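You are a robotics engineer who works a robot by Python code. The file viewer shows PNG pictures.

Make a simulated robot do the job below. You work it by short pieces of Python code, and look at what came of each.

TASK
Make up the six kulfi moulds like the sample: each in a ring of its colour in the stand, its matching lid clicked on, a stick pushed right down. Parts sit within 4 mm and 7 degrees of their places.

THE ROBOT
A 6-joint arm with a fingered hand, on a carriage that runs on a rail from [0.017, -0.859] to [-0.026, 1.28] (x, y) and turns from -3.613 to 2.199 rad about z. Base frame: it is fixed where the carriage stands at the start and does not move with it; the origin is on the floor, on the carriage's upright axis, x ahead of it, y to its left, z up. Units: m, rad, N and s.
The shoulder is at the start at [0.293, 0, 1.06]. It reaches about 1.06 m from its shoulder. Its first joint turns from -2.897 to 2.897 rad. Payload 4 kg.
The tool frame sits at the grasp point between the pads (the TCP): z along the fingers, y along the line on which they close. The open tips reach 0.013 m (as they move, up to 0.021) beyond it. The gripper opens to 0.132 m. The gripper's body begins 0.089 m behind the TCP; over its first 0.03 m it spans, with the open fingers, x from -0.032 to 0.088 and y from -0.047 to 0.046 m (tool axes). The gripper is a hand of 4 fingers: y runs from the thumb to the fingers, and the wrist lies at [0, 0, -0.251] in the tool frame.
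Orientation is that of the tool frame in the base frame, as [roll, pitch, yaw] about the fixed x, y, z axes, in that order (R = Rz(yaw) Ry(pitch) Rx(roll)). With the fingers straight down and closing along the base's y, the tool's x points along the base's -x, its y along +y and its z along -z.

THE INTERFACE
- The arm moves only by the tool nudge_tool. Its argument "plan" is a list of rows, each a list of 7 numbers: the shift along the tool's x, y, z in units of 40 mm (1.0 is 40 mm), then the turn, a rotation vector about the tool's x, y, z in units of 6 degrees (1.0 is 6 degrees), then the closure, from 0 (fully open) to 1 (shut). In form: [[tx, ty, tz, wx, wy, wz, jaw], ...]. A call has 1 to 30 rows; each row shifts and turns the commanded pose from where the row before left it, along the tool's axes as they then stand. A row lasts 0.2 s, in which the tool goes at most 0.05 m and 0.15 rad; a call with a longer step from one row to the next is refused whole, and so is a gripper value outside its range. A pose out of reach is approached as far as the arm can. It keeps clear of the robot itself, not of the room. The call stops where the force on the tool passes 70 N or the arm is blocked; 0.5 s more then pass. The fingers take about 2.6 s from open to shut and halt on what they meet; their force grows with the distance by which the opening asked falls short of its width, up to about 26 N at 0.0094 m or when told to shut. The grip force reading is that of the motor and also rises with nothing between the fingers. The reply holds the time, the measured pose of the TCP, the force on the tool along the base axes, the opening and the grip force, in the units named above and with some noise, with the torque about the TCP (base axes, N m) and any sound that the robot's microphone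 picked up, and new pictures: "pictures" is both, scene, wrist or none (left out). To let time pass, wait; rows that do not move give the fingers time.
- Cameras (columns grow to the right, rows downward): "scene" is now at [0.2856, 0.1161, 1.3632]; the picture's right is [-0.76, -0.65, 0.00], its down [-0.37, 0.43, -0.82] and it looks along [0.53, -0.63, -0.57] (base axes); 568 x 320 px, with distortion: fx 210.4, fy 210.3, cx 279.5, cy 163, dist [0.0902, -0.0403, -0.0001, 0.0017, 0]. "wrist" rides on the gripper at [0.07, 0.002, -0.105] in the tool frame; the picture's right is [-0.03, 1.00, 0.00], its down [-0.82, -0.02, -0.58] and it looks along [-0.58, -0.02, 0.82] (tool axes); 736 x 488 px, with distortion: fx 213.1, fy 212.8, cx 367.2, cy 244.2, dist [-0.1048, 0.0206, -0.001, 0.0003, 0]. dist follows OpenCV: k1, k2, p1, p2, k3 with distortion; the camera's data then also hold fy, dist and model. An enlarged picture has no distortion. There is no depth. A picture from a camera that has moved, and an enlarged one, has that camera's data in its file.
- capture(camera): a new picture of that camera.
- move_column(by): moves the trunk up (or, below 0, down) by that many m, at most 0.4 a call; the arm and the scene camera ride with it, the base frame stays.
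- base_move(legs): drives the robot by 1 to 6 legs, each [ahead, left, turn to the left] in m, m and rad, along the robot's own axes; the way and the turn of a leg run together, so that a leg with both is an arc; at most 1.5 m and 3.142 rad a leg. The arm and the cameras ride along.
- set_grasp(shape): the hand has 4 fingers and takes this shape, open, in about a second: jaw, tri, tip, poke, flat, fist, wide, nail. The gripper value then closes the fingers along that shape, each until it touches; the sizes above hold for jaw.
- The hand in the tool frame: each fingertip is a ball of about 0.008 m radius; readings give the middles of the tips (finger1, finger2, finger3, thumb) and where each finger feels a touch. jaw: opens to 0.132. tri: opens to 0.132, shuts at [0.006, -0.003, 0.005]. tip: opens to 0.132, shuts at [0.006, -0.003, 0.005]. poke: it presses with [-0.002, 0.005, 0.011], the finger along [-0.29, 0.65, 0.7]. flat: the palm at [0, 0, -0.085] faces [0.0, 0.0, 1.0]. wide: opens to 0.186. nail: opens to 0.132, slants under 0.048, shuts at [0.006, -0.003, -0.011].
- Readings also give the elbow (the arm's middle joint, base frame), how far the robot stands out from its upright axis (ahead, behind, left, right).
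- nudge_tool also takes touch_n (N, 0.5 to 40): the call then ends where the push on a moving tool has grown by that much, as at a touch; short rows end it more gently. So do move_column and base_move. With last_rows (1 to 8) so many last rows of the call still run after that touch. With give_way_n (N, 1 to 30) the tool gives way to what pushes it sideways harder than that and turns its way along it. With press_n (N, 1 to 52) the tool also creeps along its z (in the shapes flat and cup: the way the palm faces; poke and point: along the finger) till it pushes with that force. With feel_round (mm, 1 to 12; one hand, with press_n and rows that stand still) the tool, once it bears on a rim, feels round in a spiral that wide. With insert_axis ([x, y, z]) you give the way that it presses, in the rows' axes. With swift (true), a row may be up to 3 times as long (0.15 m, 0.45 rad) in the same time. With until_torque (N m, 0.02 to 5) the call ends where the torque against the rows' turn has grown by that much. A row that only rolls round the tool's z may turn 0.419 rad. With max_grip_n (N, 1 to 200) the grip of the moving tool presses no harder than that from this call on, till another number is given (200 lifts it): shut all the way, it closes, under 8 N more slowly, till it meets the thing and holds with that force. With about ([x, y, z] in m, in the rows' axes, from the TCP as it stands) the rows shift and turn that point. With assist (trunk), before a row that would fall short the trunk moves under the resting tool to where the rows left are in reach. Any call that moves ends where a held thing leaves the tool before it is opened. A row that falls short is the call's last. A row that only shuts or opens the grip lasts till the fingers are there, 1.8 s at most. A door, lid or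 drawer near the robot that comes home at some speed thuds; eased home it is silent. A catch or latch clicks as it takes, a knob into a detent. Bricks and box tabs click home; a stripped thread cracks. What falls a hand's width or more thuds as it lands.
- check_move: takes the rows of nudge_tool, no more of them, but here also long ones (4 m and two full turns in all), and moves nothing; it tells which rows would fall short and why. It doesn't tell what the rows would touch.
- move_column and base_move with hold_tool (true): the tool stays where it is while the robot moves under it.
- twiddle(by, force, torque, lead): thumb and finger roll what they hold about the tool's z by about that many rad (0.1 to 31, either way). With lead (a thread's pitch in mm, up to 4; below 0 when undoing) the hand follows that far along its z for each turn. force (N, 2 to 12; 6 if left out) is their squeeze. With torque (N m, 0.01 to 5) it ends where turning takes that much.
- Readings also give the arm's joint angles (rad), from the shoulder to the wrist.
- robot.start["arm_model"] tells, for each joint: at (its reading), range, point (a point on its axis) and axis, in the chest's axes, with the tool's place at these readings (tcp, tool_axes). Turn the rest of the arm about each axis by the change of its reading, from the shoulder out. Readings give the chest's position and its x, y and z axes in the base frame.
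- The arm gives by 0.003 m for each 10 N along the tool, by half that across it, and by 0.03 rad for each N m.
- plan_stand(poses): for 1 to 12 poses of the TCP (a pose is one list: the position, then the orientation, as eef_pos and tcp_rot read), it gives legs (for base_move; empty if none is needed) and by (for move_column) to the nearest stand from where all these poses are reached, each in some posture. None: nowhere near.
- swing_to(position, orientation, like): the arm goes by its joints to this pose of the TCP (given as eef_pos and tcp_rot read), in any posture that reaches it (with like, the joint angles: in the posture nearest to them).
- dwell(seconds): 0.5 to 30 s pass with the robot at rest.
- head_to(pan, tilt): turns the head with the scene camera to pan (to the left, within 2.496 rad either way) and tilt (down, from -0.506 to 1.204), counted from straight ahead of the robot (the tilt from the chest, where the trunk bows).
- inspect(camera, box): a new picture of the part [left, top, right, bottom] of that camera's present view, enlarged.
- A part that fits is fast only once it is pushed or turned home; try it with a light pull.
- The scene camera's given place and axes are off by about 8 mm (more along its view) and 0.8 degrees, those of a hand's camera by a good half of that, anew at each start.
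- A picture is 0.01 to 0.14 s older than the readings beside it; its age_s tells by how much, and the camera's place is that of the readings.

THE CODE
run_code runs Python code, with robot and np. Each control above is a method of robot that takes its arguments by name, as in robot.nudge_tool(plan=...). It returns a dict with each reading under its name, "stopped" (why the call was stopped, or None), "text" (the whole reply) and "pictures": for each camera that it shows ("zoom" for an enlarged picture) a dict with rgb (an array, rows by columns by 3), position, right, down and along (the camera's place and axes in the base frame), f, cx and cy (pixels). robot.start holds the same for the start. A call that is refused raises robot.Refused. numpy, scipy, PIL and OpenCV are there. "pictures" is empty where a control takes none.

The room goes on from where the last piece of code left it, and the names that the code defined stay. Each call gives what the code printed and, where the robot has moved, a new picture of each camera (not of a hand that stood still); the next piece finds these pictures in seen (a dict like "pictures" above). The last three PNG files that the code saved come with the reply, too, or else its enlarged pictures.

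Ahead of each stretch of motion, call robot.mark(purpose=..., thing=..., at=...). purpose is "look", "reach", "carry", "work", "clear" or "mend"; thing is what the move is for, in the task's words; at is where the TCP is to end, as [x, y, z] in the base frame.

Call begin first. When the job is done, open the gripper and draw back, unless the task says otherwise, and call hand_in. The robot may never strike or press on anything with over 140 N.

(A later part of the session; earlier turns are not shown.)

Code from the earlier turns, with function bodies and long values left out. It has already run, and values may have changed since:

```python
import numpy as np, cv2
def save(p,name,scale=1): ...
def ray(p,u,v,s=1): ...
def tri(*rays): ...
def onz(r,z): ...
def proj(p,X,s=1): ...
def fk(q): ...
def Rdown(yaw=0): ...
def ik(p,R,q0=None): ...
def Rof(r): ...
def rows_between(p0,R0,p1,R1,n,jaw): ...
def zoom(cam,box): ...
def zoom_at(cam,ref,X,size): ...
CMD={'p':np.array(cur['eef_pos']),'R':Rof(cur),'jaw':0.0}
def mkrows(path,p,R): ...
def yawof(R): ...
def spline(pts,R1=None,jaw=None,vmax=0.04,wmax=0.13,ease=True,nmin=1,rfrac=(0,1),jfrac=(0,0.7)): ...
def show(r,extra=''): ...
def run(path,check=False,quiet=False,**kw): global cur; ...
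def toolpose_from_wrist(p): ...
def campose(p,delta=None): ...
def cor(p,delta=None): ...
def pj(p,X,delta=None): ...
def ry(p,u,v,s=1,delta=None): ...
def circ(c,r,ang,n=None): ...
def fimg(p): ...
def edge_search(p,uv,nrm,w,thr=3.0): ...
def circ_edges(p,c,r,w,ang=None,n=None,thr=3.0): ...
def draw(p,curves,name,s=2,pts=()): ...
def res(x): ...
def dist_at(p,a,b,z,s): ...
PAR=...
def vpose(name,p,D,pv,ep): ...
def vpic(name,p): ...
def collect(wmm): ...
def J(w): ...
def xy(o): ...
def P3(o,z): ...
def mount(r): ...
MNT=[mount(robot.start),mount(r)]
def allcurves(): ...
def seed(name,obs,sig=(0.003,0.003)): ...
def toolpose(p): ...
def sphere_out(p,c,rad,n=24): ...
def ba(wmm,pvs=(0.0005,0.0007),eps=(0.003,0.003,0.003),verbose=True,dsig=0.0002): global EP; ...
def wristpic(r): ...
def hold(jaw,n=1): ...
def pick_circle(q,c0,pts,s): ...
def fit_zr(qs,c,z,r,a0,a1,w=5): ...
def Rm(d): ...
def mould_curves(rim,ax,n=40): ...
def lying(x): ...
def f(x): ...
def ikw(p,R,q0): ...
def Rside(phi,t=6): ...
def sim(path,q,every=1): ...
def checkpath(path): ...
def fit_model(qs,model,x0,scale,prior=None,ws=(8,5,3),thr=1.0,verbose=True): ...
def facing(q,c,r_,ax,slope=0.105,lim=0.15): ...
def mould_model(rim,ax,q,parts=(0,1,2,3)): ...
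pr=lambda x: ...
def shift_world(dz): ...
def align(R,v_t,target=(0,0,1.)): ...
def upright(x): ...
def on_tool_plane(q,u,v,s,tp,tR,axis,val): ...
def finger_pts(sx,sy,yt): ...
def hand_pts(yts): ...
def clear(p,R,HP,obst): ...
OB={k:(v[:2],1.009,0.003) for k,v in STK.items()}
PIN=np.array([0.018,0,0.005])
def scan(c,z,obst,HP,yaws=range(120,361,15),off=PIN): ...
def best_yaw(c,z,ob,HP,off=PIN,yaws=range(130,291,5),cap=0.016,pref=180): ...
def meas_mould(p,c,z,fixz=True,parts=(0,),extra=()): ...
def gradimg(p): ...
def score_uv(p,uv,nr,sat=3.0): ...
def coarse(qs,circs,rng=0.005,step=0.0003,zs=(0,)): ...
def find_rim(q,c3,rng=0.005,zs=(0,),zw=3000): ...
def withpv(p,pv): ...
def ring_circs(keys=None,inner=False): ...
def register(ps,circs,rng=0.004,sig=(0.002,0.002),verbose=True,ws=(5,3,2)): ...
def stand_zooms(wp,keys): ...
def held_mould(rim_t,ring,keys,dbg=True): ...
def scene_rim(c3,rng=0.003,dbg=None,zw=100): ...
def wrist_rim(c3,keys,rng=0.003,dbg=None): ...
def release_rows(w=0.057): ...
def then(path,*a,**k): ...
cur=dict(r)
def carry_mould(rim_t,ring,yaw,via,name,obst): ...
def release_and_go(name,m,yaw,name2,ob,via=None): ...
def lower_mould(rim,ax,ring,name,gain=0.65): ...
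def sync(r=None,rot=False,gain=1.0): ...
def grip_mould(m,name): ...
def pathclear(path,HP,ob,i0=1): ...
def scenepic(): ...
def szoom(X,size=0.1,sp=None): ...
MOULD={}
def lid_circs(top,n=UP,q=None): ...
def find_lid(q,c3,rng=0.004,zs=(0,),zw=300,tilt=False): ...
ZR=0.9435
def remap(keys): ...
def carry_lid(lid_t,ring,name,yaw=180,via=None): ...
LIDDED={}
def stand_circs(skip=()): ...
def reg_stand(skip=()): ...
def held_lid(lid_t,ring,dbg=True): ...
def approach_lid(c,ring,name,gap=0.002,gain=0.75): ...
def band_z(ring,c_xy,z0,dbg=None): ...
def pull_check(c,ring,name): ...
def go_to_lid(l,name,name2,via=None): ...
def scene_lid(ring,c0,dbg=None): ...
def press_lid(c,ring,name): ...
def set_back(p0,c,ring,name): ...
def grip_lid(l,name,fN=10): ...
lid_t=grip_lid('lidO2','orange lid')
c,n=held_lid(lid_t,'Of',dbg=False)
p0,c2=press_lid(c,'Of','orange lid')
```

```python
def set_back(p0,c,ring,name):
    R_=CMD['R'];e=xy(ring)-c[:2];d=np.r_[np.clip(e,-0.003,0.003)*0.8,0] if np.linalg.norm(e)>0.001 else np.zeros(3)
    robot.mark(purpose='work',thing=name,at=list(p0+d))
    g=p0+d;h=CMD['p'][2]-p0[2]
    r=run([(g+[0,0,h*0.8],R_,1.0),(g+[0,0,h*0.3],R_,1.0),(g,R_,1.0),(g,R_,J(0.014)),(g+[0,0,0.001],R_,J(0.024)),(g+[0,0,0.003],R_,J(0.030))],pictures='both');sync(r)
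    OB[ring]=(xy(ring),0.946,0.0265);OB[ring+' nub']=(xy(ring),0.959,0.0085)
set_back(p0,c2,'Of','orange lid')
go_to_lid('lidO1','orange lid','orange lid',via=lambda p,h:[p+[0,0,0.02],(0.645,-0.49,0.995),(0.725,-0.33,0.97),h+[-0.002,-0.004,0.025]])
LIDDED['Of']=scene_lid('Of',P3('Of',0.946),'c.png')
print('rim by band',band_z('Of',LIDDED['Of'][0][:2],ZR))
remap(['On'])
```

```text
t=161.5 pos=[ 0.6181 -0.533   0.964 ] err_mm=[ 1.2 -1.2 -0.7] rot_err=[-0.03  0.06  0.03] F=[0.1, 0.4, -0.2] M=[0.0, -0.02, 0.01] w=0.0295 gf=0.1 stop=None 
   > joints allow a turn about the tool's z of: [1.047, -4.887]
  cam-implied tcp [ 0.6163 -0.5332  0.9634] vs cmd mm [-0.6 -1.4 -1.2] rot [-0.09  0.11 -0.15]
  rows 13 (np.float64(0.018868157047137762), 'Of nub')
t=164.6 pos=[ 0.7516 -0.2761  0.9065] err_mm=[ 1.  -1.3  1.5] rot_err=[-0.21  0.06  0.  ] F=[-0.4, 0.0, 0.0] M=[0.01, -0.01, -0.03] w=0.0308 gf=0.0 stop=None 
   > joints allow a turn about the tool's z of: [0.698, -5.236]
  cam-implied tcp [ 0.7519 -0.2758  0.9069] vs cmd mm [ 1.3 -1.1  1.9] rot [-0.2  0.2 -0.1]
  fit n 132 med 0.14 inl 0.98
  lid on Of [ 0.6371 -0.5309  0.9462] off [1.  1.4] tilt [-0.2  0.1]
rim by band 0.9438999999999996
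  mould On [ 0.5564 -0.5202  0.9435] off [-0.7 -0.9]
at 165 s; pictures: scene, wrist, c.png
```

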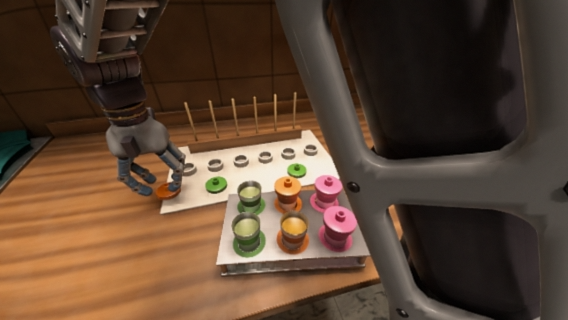

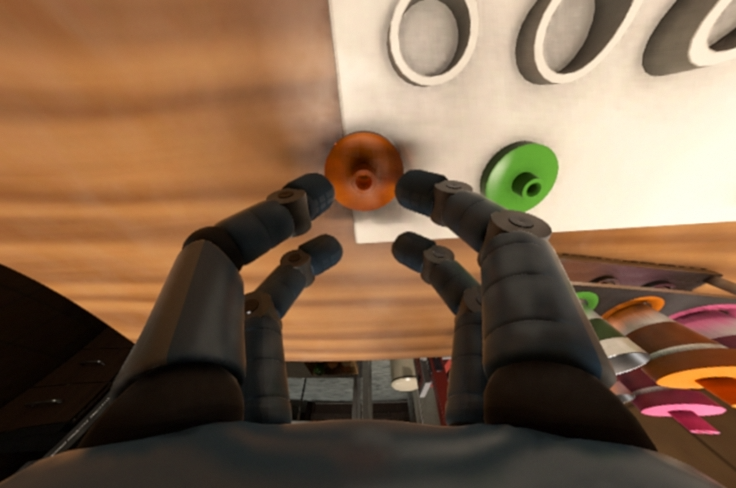

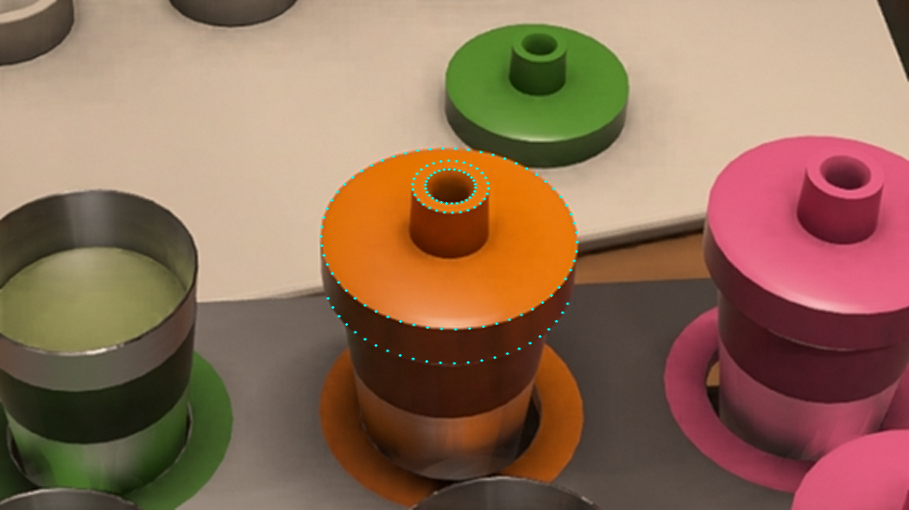

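```python
lid_t=grip_lid('lidO1','orange lid')
carry_lid(lid_t,'On','orange lid',via=lambda g,t:[g+[0,0,0.025],g+[-0.03,-0.03,0.085],(0.61,-0.43,1.0),t+[0.018,0.025,0.016]])
c,n=held_lid(lid_t,'On',dbg=False)
assert np.linalg.norm((c-MOULD['On'])[:2])<0.005 and np.degrees(np.linalg.norm(n[:2]))<3
p0,c2=press_lid(c,'On','orange lid')
```

```text
fit n 114 med 0.3 inl 0.96
  lid seen [ 0.7685 -0.2751  0.8687] map [ 0.7686 -0.2748  0.8667]
t=167.1 pos=[ 0.7528 -0.2744  0.8823] err_mm=[1.9 1.3 0.4] rot_err=[-0.09 -0.06 -0.  ] F=[-0.5, 0.8, 2.8] M=[0.02, -0.04, 0.03] w=0.015 gf=7.1 stop=None 
   > mean force: [-0.1, -0.2, 2.12]
   > touch: [[0.0159, 0.0067, 0.004], -, -, [0.0163, -0.011, 0.0081]]
   > joints allow a turn about the tool's z of: [0.698, -5.236]
[[0.0185, 0.0132, 0.0036], [-0.0187, 0.0097, 0.0031], [-0.0181, -0.0075, 0.0023], [0.0199, -0.0142, 0.004]]
  cam-implied tcp [ 0.7522 -0.2737  0.8814] vs cmd mm [ 1.2  2.  -0.5] rot [-0.06  0.01 -0.07]
  fit n 103 med 0.35 inl 0.91
  lid in tool [ 0.0163 -0.0002  0.0137] tilt [0.1292 0.4134]
  rows 15 clearance (np.float64(0.009999999999999957), 'On')
t=170.5 pos=[ 0.5384 -0.5226  0.9757] err_mm=[-1.7 -2.2 -1. ] rot_err=[-0.09  0.06 -0.11] F=[0.2, 1.0, -0.4] M=[-0.01, 0.0, -0.03] w=0.0119 gf=4.5 stop=None 
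   > touch: [[0.0162, 0.0072, 0.0034], -, -, [0.0159, -0.008, 0.0058]]
   > joints allow a turn about the tool's z of: [0.873, -4.887]
  cam-implied tcp [ 0.5404 -0.5224  0.9738] vs cmd mm [ 0.3 -2.  -2.9] rot [-0.14  0.05 -0.26]
Traceback (most recent call last):
  File "code72", line 2, in <module>
    carry_lid(lid_t,'On','orange lid',via=lambda g,t:[g+[0,0,0.025],g+[-0.03,-0.03,0.085],(0.61,-0.43,1.0),t+[0.018,0.025,0.016]])
    ~~~~~~~~~^^^^^^^^^^^^^^^^^^^^^^^^^^^^^^^^^^^^^^^^^^^^^^^^^^^^^^^^^^^^^^^^^^^^^^^^^^^^^^^^^^^^^^^^^^^^^^^^^^^^^^^^^^^^^^^^^^^^^
  File "code62", line 19, in carry_lid
    assert r['grip_force']>7 and r['width']>0.008
           ^^^^^^^^^^^^^^^^^^^^^^^^^^^^^^^^^^^^^^
AssertionError
at 171 s; pictures: scene, wrist, 485_zoom.png, 487_zoom.png
```

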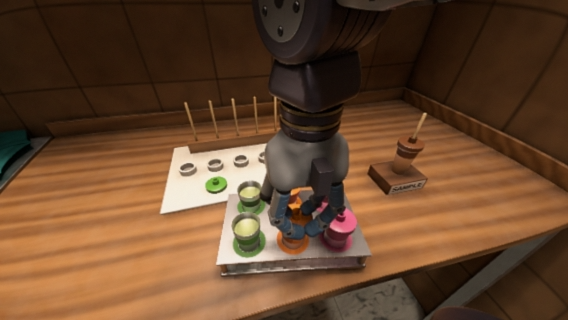

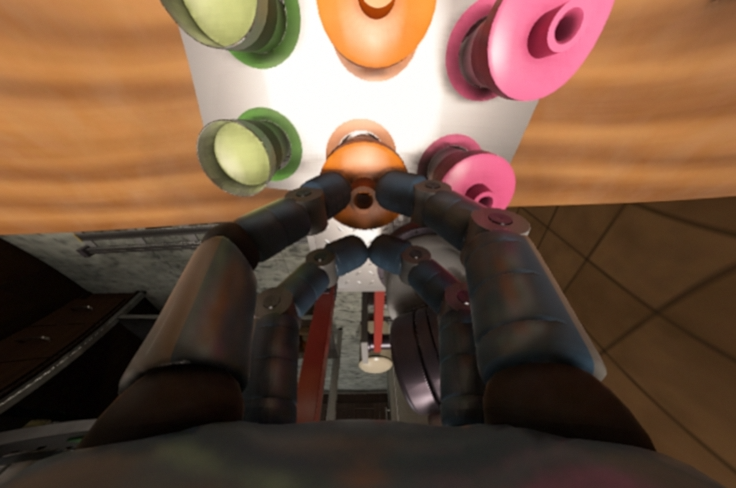

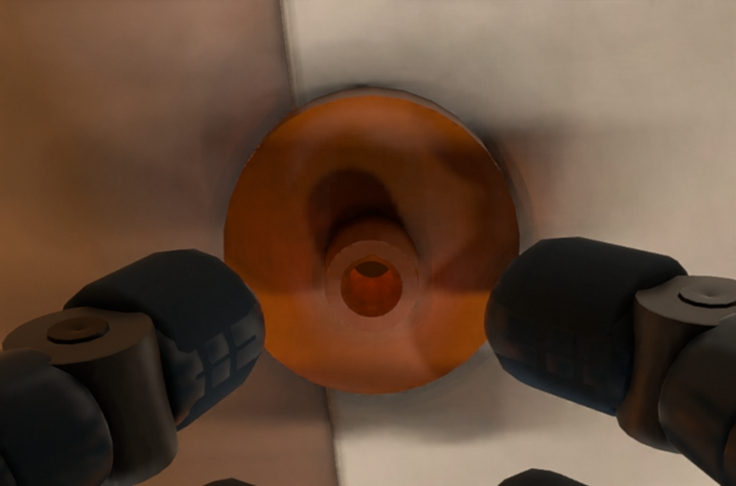

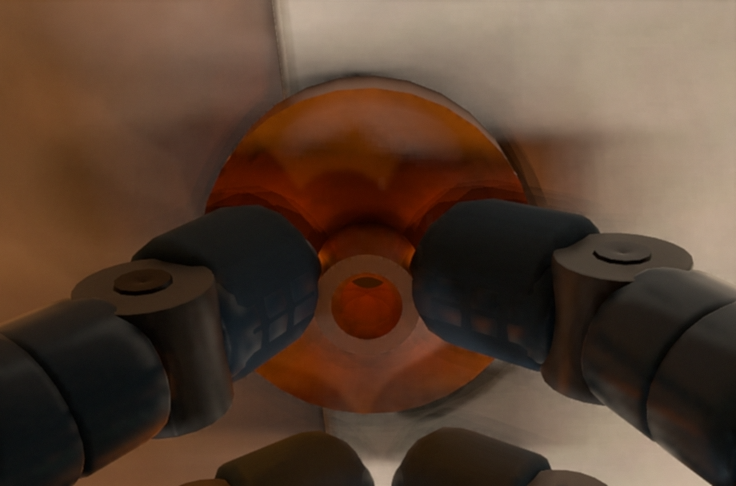

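```python
c,n=held_lid(lid_t,'On')
tp,tR=toolpose(wristpic(cur));print(tR.T@(c-tp),cur['fingertips'])
```

```text
reg [-0.9 -0.6 -0.4  2.8  7.6  0.8] n 879 med 0.36
  fit n 105 med 0.27 inl 0.94
  wrist only [ 0.5544 -0.5224  0.9594] [0.1 1.2]
  fit n 126 med 0.33 inl 0.87
  lid [ 0.5543 -0.5224  0.9593] tilt [0.2 1. ] mould [ 0.5564 -0.5202  0.9435] d mm [-2.  -2.2 15.8]
[ 0.0139 -0.0002  0.0144] [[0.0185, 0.0132, 0.0036], [-0.0185, 0.0084, 0.003], [-0.0183, -0.0068, 0.0027], [0.0183, -0.0145, 0.0052]]
at 171 s; pictures: a.png, b.png
```

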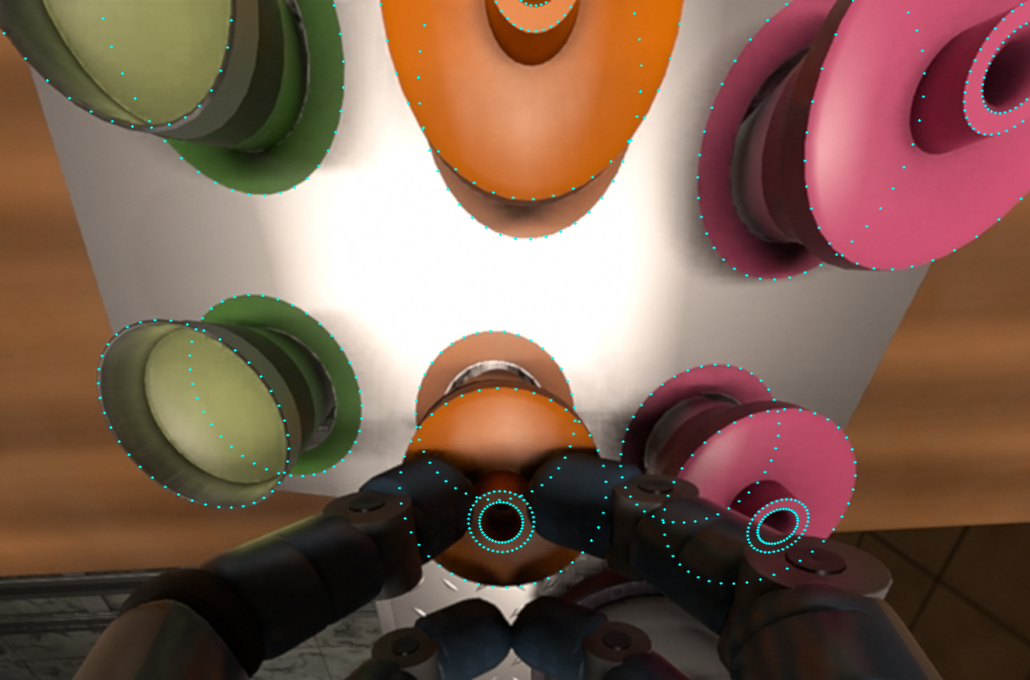

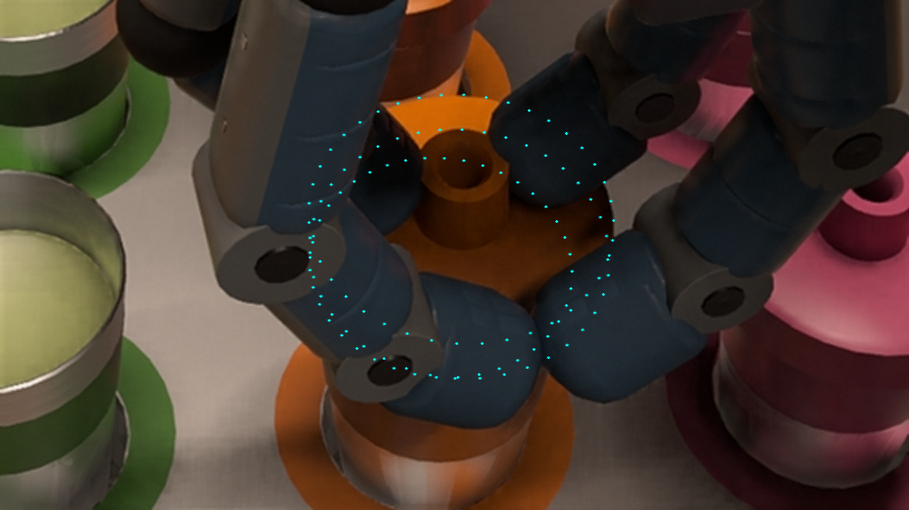

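```python
lid_t=np.array([0.0148,0.0003,0.0146])
p0,c2=press_lid(c,'On','orange lid')
```

```text
t=171.3 pos=[ 0.5418 -0.5198  0.9727] err_mm=[-0.2  1.   2.8] rot_err=[-0.17  0.05  0.06] F=[0.5, 0.4, -1.1] M=[-0.04, 0.04, -0.02] w=0.0119 gf=4.6 stop=None 
   > touch: [[0.0164, 0.0071, 0.004], -, -, [0.0165, -0.0084, 0.0046]]
   > joints allow a turn about the tool's z of: [0.873, -4.887]
  cam-implied tcp [ 0.542  -0.5198  0.9713] vs cmd mm [0.  1.  1.4] rot [-0.06  0.06 -0.07]
  reg [-0.4 -0.6 -0.3  0.3  9.4 -1.2] n 903 med 0.36
  fit n 102 med 0.33 inl 0.93
  wrist only [ 0.5561 -0.5199  0.9571] [0.3 1.2]
  fit n 131 med 0.39 inl 0.85
  lid [ 0.5561 -0.5199  0.957 ] tilt [0.3 1.1] mould [ 0.5564 -0.5202  0.9435] d mm [-0.3  0.3 13.5]
t=173.5 pos=[ 0.5412 -0.5194  0.9632] err_mm=[-0.8  0.4 10.9] rot_err=[ 0.   -0.41 -0.11] F=[1.4, 0.1, 2.4] M=[0.03, -0.06, 0.0] w=0.0099 gf=8.6 stop=stopped in row 8: the force on the tool changed by as much as was asked; the commanded pose now lies on the row's line, as far along as the tool got 
   > touch: [[0.0166, 0.0069, 0.0043], -, -, [0.0164, -0.0084, 0.0061]]
   > joints allow a turn about the tool's z of: [0.873, -5.061]
   > heard: snap
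   > stopped in row 8: the force on the tool changed by as much as was asked; the commanded pose now lies on the row's line, as far along as the tool got
  reg [ 0.  -0.4 -2.2 -0.2  7.5 -1.1] n 863 med 0.35
  fit n 105 med 0.28 inl 0.89
  wrist only [ 0.5555 -0.519   0.9472] [-0.5  0.4]
  fit n 123 med 0.32 inl 0.92
  lid [ 0.5554 -0.5189  0.947 ] tilt [-0.4  0.1] mould [ 0.5564 -0.5202  0.9435] d mm [-1.   1.3  3.5]
  cam-implied tcp [ 0.5412 -0.5188  0.9632] vs cmd mm [-0.8  1.  10.8] rot [ 0.08 -0.38 -0.02]
t=174.2 pos=[ 0.5409 -0.5191  0.9684] err_mm=[-0.3 -0.3  1. ] rot_err=[-0.06 -0.24 -0.05] F=[0.2, -0.1, -1.3] M=[0.02, 0.03, 0.03] w=0.0093 gf=4.3 stop=None 
   > touch: [[0.0165, 0.0069, 0.0046], -, -, [0.0157, -0.0066, 0.0049]]
   > joints allow a turn about the tool's z of: [0.873, -4.887]
  hand rose 5.0 mould rose 4.6 0.9436999999999997 0.9482999999999991
  reg [ 0.1 -0.9 -2.   1.5  8.7 -1.2] n 876 med 0.38
  fit n 102 med 0.26 inl 0.92
  wrist only [ 0.5553 -0.5192  0.9514] [-0.6 -1.2]
  fit n 121 med 0.31 inl 0.85
  lid [ 0.5552 -0.5192  0.9512] tilt [-0.4 -1.3] mould [ 0.5564 -0.5202  0.9435] d mm [-1.1  1.   7.7]
  lid top over rim (pulled) mm 3.1 lid rose 4.2
at 174 s; pictures: scene, wrist, a.png, b.png
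```

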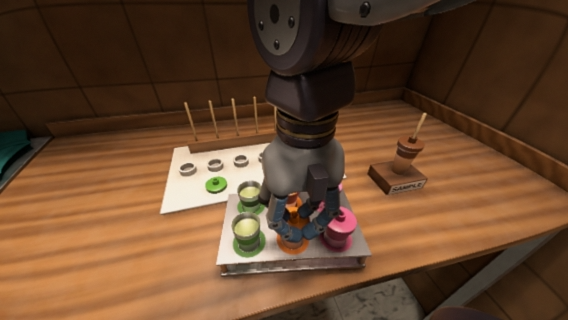

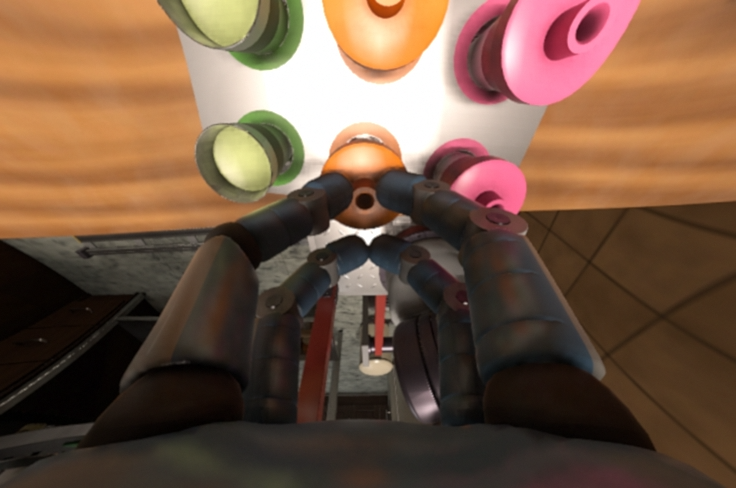

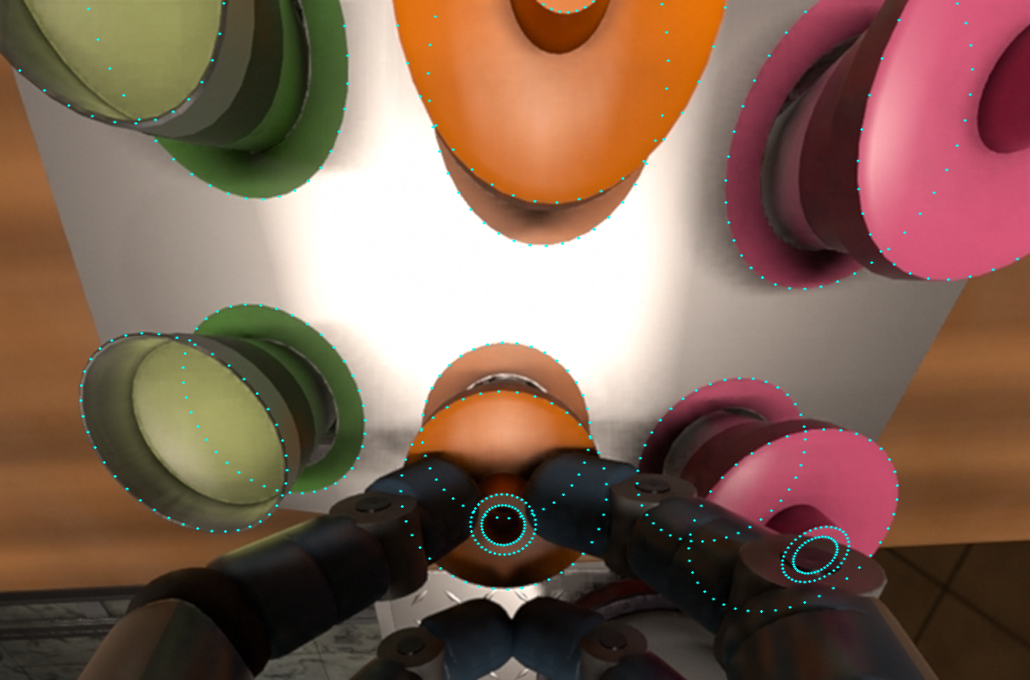

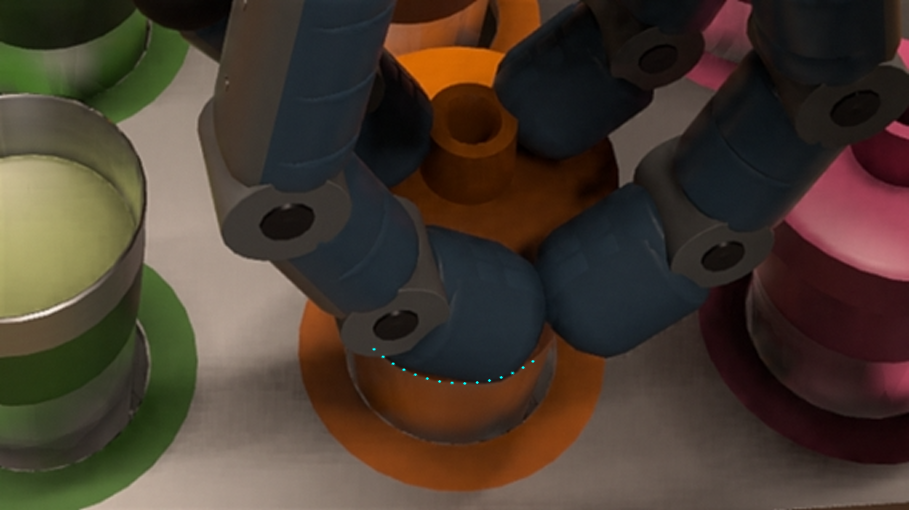

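```python
def grip_lid(l,name,fN=10):
    c3=P3(l,PAR['zl'])
    wz=zoom_at('wrist',cor(wristpic(cur)),c3,0.08)
    c,n=find_lid(wz,c3,zs=(-0.001,0,0.001));print('  lid seen',c,'map',c3)
    assert np.linalg.norm(c-c3)<0.004
    Rg=Rdown(round(yawof(CMD['R'])/5)*5);g=np.r_[c[:2],(c[2]+c3[2])/2+0.0092]-Rg@(PIN+[0,-0.0005,0])
    robot.mark(purpose='reach',thing=name,at=list(g))
    h0=CMD['p'][2]-g[2]
    r=run([(g+[0,0,h],Rg,J(0.028)) for h in (h0-0.008,0.007,0.0025)],pictures='both');wp=sync(r);tp,tR=toolpose(wp)
    c,n=find_lid(zoom('wrist',[280,120,450,250]),tp+tR@np.array([0.018,-0.0004,0.0165]),zs=(-0.002,-0.001,0,0.001,0.002),zw=100)
    e=tR.T@(c-tp)-[0.0183,-0.0005,0.0146];print('  before closing, off by',np.round(e*1000,1))
    g=tp+tR@(e*[0.8,0.8,1])
    r=run([(g,Rg,J(0.026))]+[(g,Rg,J(w)) for w in (0.020,0.014,0.008,0.0)],max_grip_n=fN,pictures='both');MNT.append(mount(r));print(r['fingertips'])
    wp=sync(r,rot=True);tp,tR=toolpose(wp)
    wz=zoom('wrist',[280,120,450,250])
    c,n=find_lid(wz,tp+tR@np.array([0.018,-0.0004,0.014]),zs=(-0.002,-0.001,0,0.001,0.002),zw=100,tilt=True)
    lid_t=tR.T@(c-tp);print('  lid in tool',lid_t,'tilt',np.degrees(n[:2]))
    assert abs(lid_t[0]-0.018)<0.002 and r['grip_force']>7
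    return lid_t
set_back(p0,c2,'On','orange lid')
go_to_lid('lidG2','orange lid','green lid',via=lambda p,h:[p+[0,0,0.02],(0.575,-0.53,1.0),(0.69,-0.575,0.99),h+[-0.008,0,0.03]])
LIDDED['On']=scene_lid('On',P3('On',0.946),'c.png')
print('rim by band',band_z('On',LIDDED['On'][0][:2],ZR))
remap(['Gf'])
lid_t=grip_lid('lidG2','green lid')
carry_lid(lid_t,'Gf','green lid',via=lambda g,t:[g+[0,0,0.025],g+[-0.02,0.025,0.085],(0.68,-0.515,1.0),t+[0.018,-0.018,0.016]])
c,n=held_lid(lid_t,'Gf')
```

```text
t=176.7 pos=[ 0.5422 -0.5197  0.9662] err_mm=[-0.4 -0.8  0. ] rot_err=[-0.06 -0.24 -0.05] F=[0.3, 0.2, -0.6] M=[0.0, -0.01, -0.01] w=0.0289 gf=0.0 stop=None 
   > joints allow a turn about the tool's z of: [0.873, -4.887]
  cam-implied tcp [ 0.5411 -0.519   0.9654] vs cmd mm [-1.5 -0.2 -0.8] rot [ 0.06 -0.27 -0.02]
  rows 11 (np.float64(0.022012518053582748), 'Of nub')
t=179.3 pos=[ 0.7521 -0.595   0.9065] err_mm=[ 1.5 -1.9  1.5] rot_err=[ 0.03  0.11 -0.11] F=[-0.7, -0.7, 0.1] M=[0.0, 0.01, -0.01] w=0.0294 gf=0.0 stop=None 
   > joints allow a turn about the tool's z of: [1.222, -4.538]
  cam-implied tcp [ 0.7539 -0.5934  0.9043] vs cmd mm [ 3.3 -0.3 -0.7] rot [ 0.13  0.08 -0.11]
  fit n 131 med 0.21 inl 0.9
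  lid on On [ 0.5577 -0.5182  0.9462] off [0.6 1.1] tilt [-0.4 -0.2]
rim by band 0.9436999999999997
  mould Gf [ 0.6473 -0.4585  0.9435] off [-0.9 -0.2]
  fit n 116 med 0.34 inl 0.87
  lid seen [ 0.7704 -0.5927  0.8675] map [ 0.7686 -0.5931  0.8667]
t=180.2 pos=[ 0.7515 -0.5922  0.8863] err_mm=[-0.9  1.   2.5] rot_err=[ 0.03 -0.   -0.11] F=[-0.3, -0.4, 0.1] M=[-0.02, -0.01, 0.0] w=0.0278 gf=0.1 stop=None 
   > joints allow a turn about the tool's z of: [1.222, -4.538]
  cam-implied tcp [ 0.75   -0.5933  0.8849] vs cmd mm [-2.5 -0.   1.1] rot [ 0.19 -0.1  -0.04]
  fit n 110 med 0.3 inl 0.92
  before closing, off by [0.5 1.1 2.9]
t=182.0 pos=[ 0.7508 -0.5927  0.8827] err_mm=[0.4 1.5 0.7] rot_err=[ 0.03 -0.   -0.11] F=[-0.6, -1.0, 0.6] M=[0.02, -0.02, -0.02] w=0.0125 gf=9.7 stop=None 
   > mean force: [0.11, 0.08, 0.29]
   > touch: [[0.0194, 0.0073, 0.0042], -, -, [0.0179, -0.0079, 0.0052]]
   > joints allow a turn about the tool's z of: [1.222, -4.538]
[[0.018, 0.0118, 0.0043], [-0.0184, 0.006, 0.0016], [-0.018, -0.0068, 0.0024], [0.0192, -0.0139, 0.005]]
  cam-implied tcp [ 0.7508 -0.5933  0.8808] vs cmd mm [ 0.4  0.9 -1.2] rot [ 0.19  0.   -0.04]
  fit n 114 med 0.33 inl 0.86
  lid in tool [ 0.0192 -0.0007  0.0138] tilt [0.1444 0.4071]
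  rows 10 clearance (np.float64(0.009999999999999957), 'Gf')
t=184.5 pos=[ 0.6279 -0.4615  0.9791] err_mm=[-0.2 -2.3  2.3] rot_err=[ 0.15 -0.11 -0.11] F=[-0.7, -0.2, 0.3] M=[0.0, -0.01, 0.01] w=0.0124 gf=10.0 stop=None 
   > touch: [[0.0186, 0.0067, 0.0042], -, -, [0.018, -0.008, 0.0047]]
   > joints allow a turn about the tool's z of: [0.873, -5.061]
  cam-implied tcp [ 0.6263 -0.4596  0.9775] vs cmd mm [-1.8 -0.4  0.7] rot [ 0.13 -0.16 -0.05]
  reg [ 1.4 -0.9 -1.4 -0.8  9.  -2.7] n 554 med 0.3
  fit n 96 med 0.28 inl 0.94
  wrist only [ 0.646  -0.4598  0.9625] [0.5 0.8]
  fit n 124 med 0.33 inl 0.88
  lid [ 0.646  -0.4598  0.9626] tilt [0.4 0.7] mould [ 0.6473 -0.4585  0.9435] d mm [-1.3 -1.3 19.1]
at 184 s; pictures: scene, wrist, c.png, a.png, b.png
```

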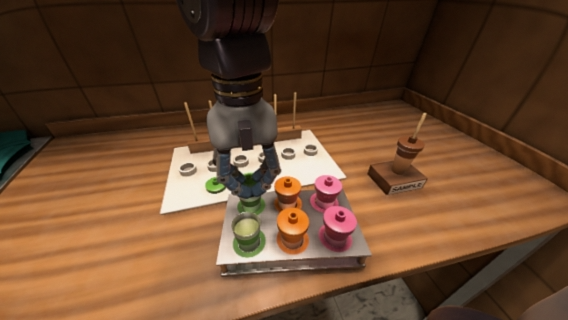

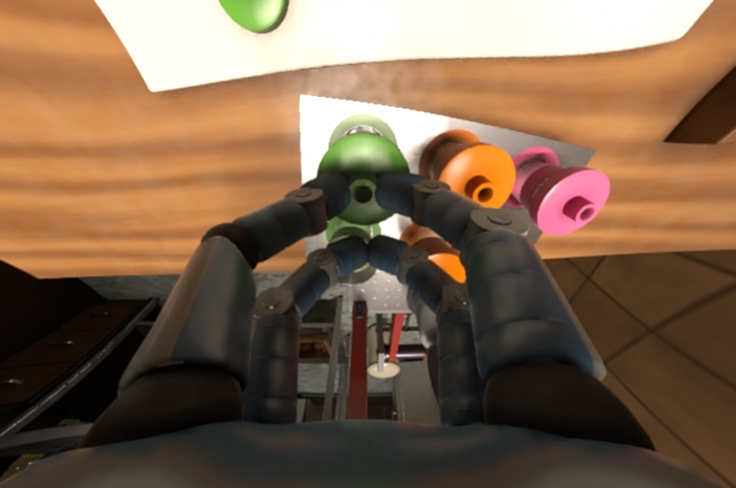

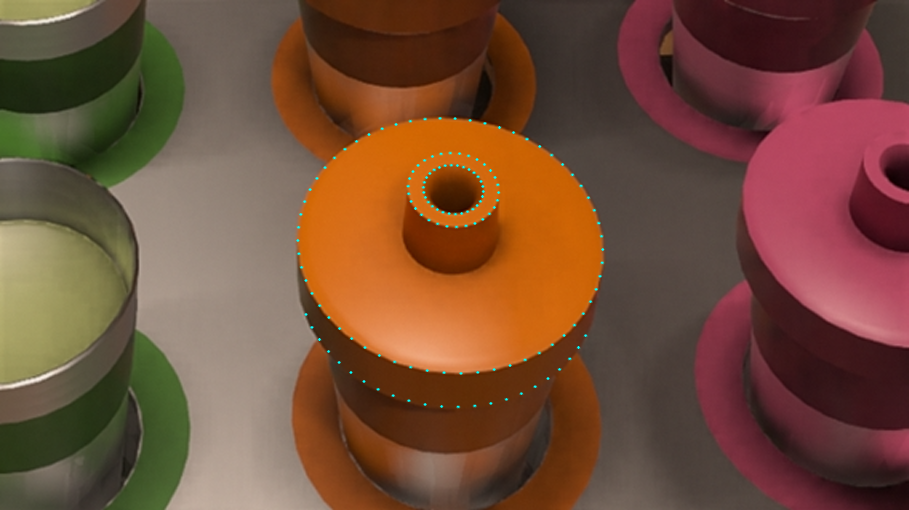

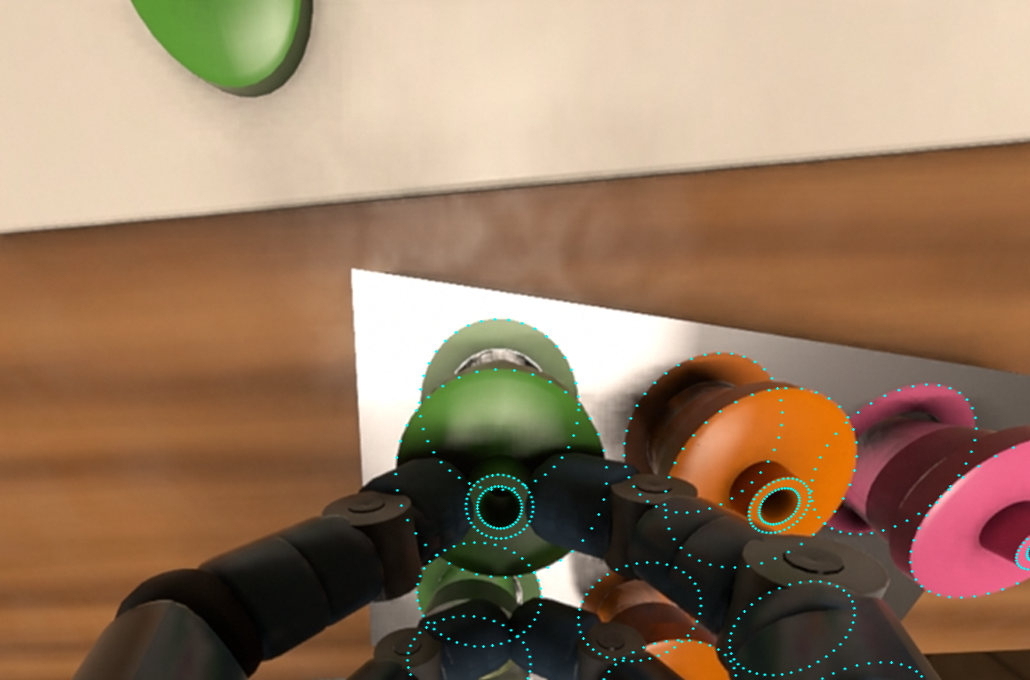

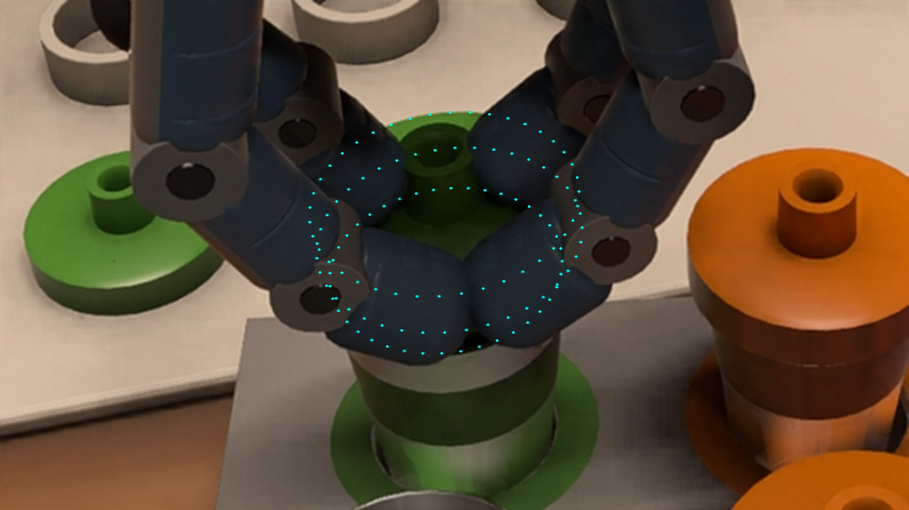

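```python
p0,c2=press_lid(c,'Gf','green lid')
```

```text
t=185.2 pos=[ 0.6288 -0.4612  0.9727] err_mm=[ 1.6 -2.5  2.3] rot_err=[ 0.12  0.04 -0.1 ] F=[-0.4, 0.5, 0.6] M=[-0.01, 0.06, 0.05] w=0.0124 gf=9.6 stop=None 
   > touch: [[0.0191, 0.0071, 0.0039], -, -, [0.0187, -0.0078, 0.0042]]
   > joints allow a turn about the tool's z of: [0.873, -5.061]
  cam-implied tcp [ 0.628  -0.4595  0.9708] vs cmd mm [ 0.8 -0.9  0.4] rot [-0.01  0.04  0.  ]
  reg [ 0.8 -0.9 -2.   1.2  8.2 -2.9] n 480 med 0.28
  fit n 105 med 0.25 inl 0.89
  wrist only [ 0.6472 -0.4594  0.9551] [0.6 0.8]
  fit n 122 med 0.39 inl 0.87
  lid [ 0.6473 -0.4594  0.9554] tilt [0.5 1. ] mould [ 0.6473 -0.4585  0.9435] d mm [-0.  -0.9 11.9]
t=187.4 pos=[ 0.6285 -0.4584  0.9636] err_mm=[ 0.5  0.5 10.2] rot_err=[ 0.23 -0.25 -0.1 ] F=[0.7, -0.6, 0.6] M=[0.03, 0.02, -0.01] w=0.0126 gf=10.0 stop=stopped in row 8: the force on the tool changed by as much as was asked; the commanded pose now lies on the row's line, as far along as the tool got 
   > touch: [[0.0185, 0.0068, 0.0046], -, -, [0.0181, -0.009, 0.005]]
   > joints allow a turn about the tool's z of: [0.873, -5.061]
   > heard: snap
   > stopped in row 8: the force on the tool changed by as much as was asked; the commanded pose now lies on the row's line, as far along as the tool got
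  reg [ 1.  -0.5 -2.1  0.8  7.5 -1.4] n 484 med 0.26
  fit n 105 med 0.25 inl 0.87
  wrist only [ 0.6473 -0.4579  0.9461] [ 0.5 -0.3]
  fit n 126 med 0.34 inl 0.89
  lid [ 0.6474 -0.4579  0.9463] tilt [ 0.4 -0.1] mould [ 0.6473 -0.4585  0.9435] d mm [0.1 0.6 2.8]
  cam-implied tcp [ 0.628  -0.4583  0.9618] vs cmd mm [-0.   0.6  8.4] rot [ 0.11 -0.28 -0.12]
t=188.0 pos=[ 0.6284 -0.4584  0.9673] err_mm=[ 0.4 -0.1  1.3] rot_err=[ 0.23 -0.13 -0.1 ] F=[0.0, -0.2, -0.5] M=[0.03, 0.02, 0.0] w=0.0126 gf=9.8 stop=None 
   > touch: [[0.0186, 0.0067, 0.0041], -, -, [0.0176, -0.0068, 0.0044]]
   > joints allow a turn about the tool's z of: [0.873, -5.061]
  hand rose 4.5 mould rose 2.8 0.9436999999999997 0.9464999999999993
  reg [ 0.  -1.3 -2.6 -1.2  6.3 -2.6] n 512 med 0.33
  fit n 101 med 0.3 inl 0.88
  wrist only [ 0.6471 -0.4582  0.9498] [ 0.8 -0.3]
  fit n 113 med 0.36 inl 0.82
  lid [ 0.6471 -0.4582  0.9498] tilt [ 0.7 -0.3] mould [ 0.6473 -0.4585  0.9435] d mm [-0.2  0.3  6.3]
  lid top over rim (pulled) mm 2.3 lid rose 3.6
at 188 s; pictures: scene, wrist, a.png, b.png
```

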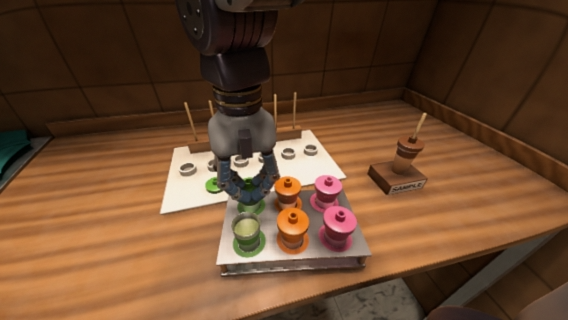

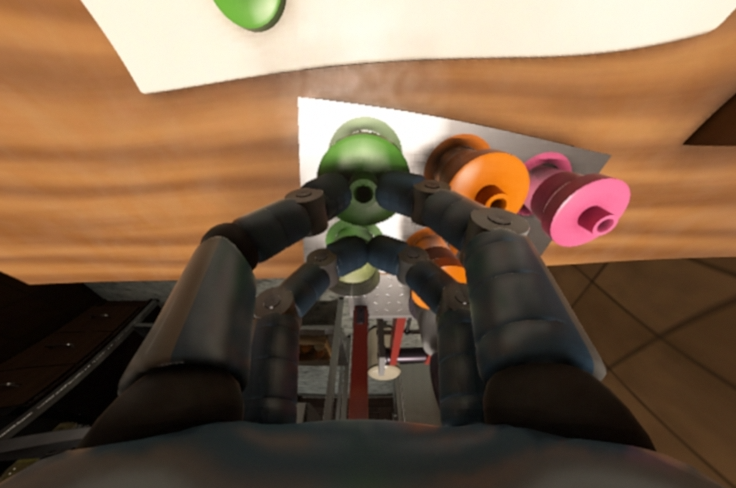

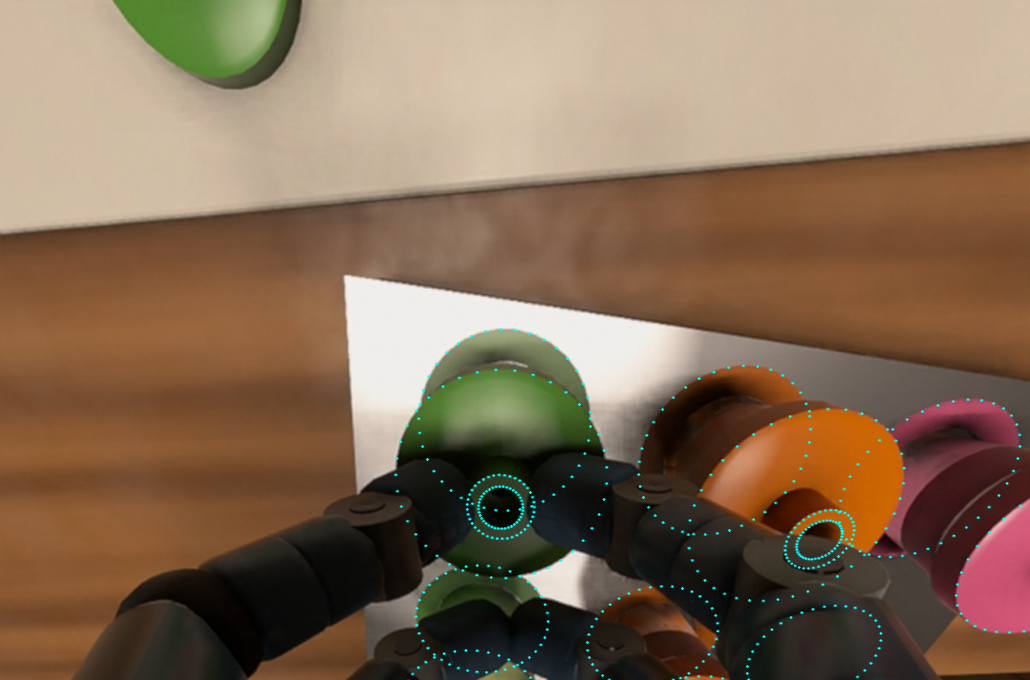

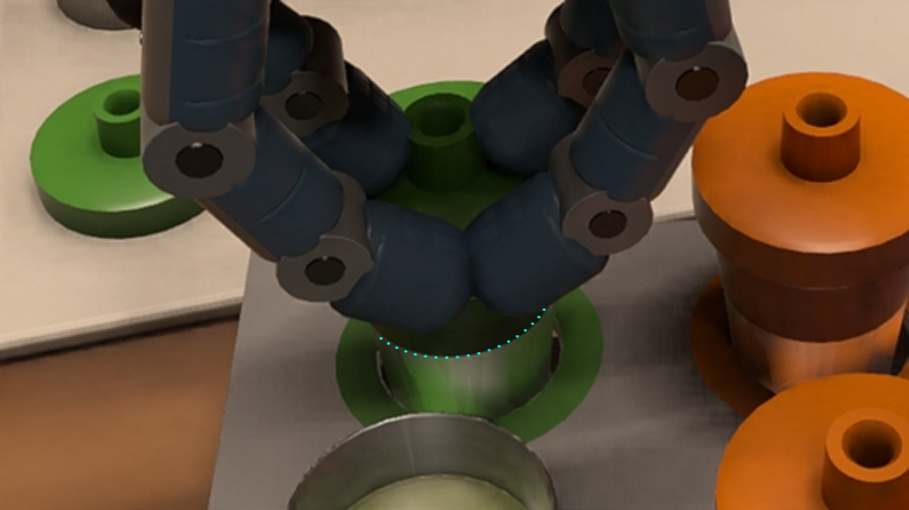

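```python
set_back(p0,c2,'Gf','green lid')
go_to_lid('lidG1','green lid','green lid',via=lambda p,h:[p+[0,0,0.018],(0.655,-0.44,0.99),(0.72,-0.40,0.965),h+[-0.002,-0.001,0.022]])
LIDDED['Gf']=scene_lid('Gf',P3('Gf',0.946),'c.png')
print('rim by band',band_z('Gf',LIDDED['Gf'][0][:2],ZR))
remap(['Gn'])
lid_t=grip_lid('lidG1','green lid')
carry_lid(lid_t,'Gn','green lid',via=lambda g,t:[g+[0,0,0.025],g+[-0.03,-0.003,0.085],(0.63,-0.405,1.0),t+[0.028,0.012,0.016]])
c,n=held_lid(lid_t,'Gn',dbg=False)
assert np.linalg.norm((c-MOULD['Gn'])[:2])<0.005 and np.degrees(np.linalg.norm(n[:2]))<3
p0,c2=press_lid(c,'Gn','green lid')
```

```text
t=190.3 pos=[ 0.6311 -0.4587  0.9653] err_mm=[ 2.2 -0.4  0.5] rot_err=[ 0.23 -0.25 -0.1 ] F=[1.3, -1.2, 0.4] M=[-0.04, -0.01, 0.01] w=0.0294 gf=0.0 stop=None 
   > joints allow a turn about the tool's z of: [0.873, -5.061]
  cam-implied tcp [ 0.6294 -0.4582  0.965 ] vs cmd mm [0.5 0.2 0.2] rot [ 0.1  -0.2  -0.15]
  rows 8 (np.float64(0.014441175349294216), 'Gf nub')
t=192.3 pos=[ 0.7436 -0.3851  0.9049] err_mm=[-0.4 -2.  -0.1] rot_err=[ 0.03 -0.06 -0.23] F=[0.3, 0.5, 0.0] M=[0.01, 0.01, 0.04] w=0.029 gf=0.0 stop=None 
   > joints allow a turn about the tool's z of: [0.873, -5.061]
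  cam-implied tcp [ 0.7428 -0.3837  0.9052] vs cmd mm [-1.2 -0.6  0.2] rot [ 0.06 -0.21 -0.17]
  fit n 128 med 0.11 inl 0.97
  lid on Gf [ 0.648  -0.4576  0.9462] off [-0.2  0.7] tilt [-0.2 -0. ]
rim by band 0.9438999999999996
  mould Gn [ 0.5715 -0.4442  0.9435] off [2.2 1.1]
  fit n 113 med 0.26 inl 0.93
  lid seen [ 0.7632 -0.3828  0.868 ] map [ 0.762  -0.3831  0.8667]
t=193.4 pos=[ 0.7467 -0.3833  0.8839] err_mm=[ 1.5  0.  -0.2] rot_err=[ 0.03 -0.06 -0.23] F=[0.2, 0.8, 0.4] M=[0.0, 0.04, -0.01] w=0.0282 gf=0.0 stop=None 
   > joints allow a turn about the tool's z of: [0.873, -5.061]
  cam-implied tcp [ 0.7443 -0.3836  0.8839] vs cmd mm [-0.9 -0.3 -0.2] rot [ 0.09 -0.06 -0.06]
  fit n 106 med 0.33 inl 0.92
  before closing, off by [-0.9  0.4  1.4]
t=195.1 pos=[ 0.746  -0.3837  0.8824] err_mm=[ 2.4  0.2 -0.1] rot_err=[ 0.03 -0.06 -0.23] F=[0.3, 0.2, 0.1] M=[0.02, 0.03, 0.01] w=0.0126 gf=4.9 stop=None 
   > mean force: [-0.07, -0.16, 0.27]
   > touch: [[0.0161, 0.0084, 0.0045], -, -, [0.0165, -0.0083, 0.0048]]
   > joints allow a turn about the tool's z of: [0.873, -5.061]
[[0.0187, 0.0135, 0.0039], [-0.0177, 0.007, 0.0014], [-0.0179, -0.0071, 0.0022], [0.0179, -0.013, 0.0049]]
  cam-implied tcp [ 0.7453 -0.3841  0.8829] vs cmd mm [ 1.7 -0.2  0.4] rot [ 0.09 -0.02 -0.14]
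  fit n 106 med 0.37 inl 0.92
  lid in tool [ 0.016  -0.0002  0.0141] tilt [0.3375 0.5171]
Traceback (most recent call last):
  File "code77", line 6, in <module>
    lid_t=grip_lid('lidG1','green lid')
  File "code75", line 18, in grip_lid
    assert abs(lid_t[0]-0.018)<0.002 and r['grip_force']>7
           ^^^^^^^^^^^^^^^^^^^^^^^^^^^^^^^^^^^^^^^^^^^^^^^
AssertionError
at 195 s; pictures: scene, wrist, c.png
```

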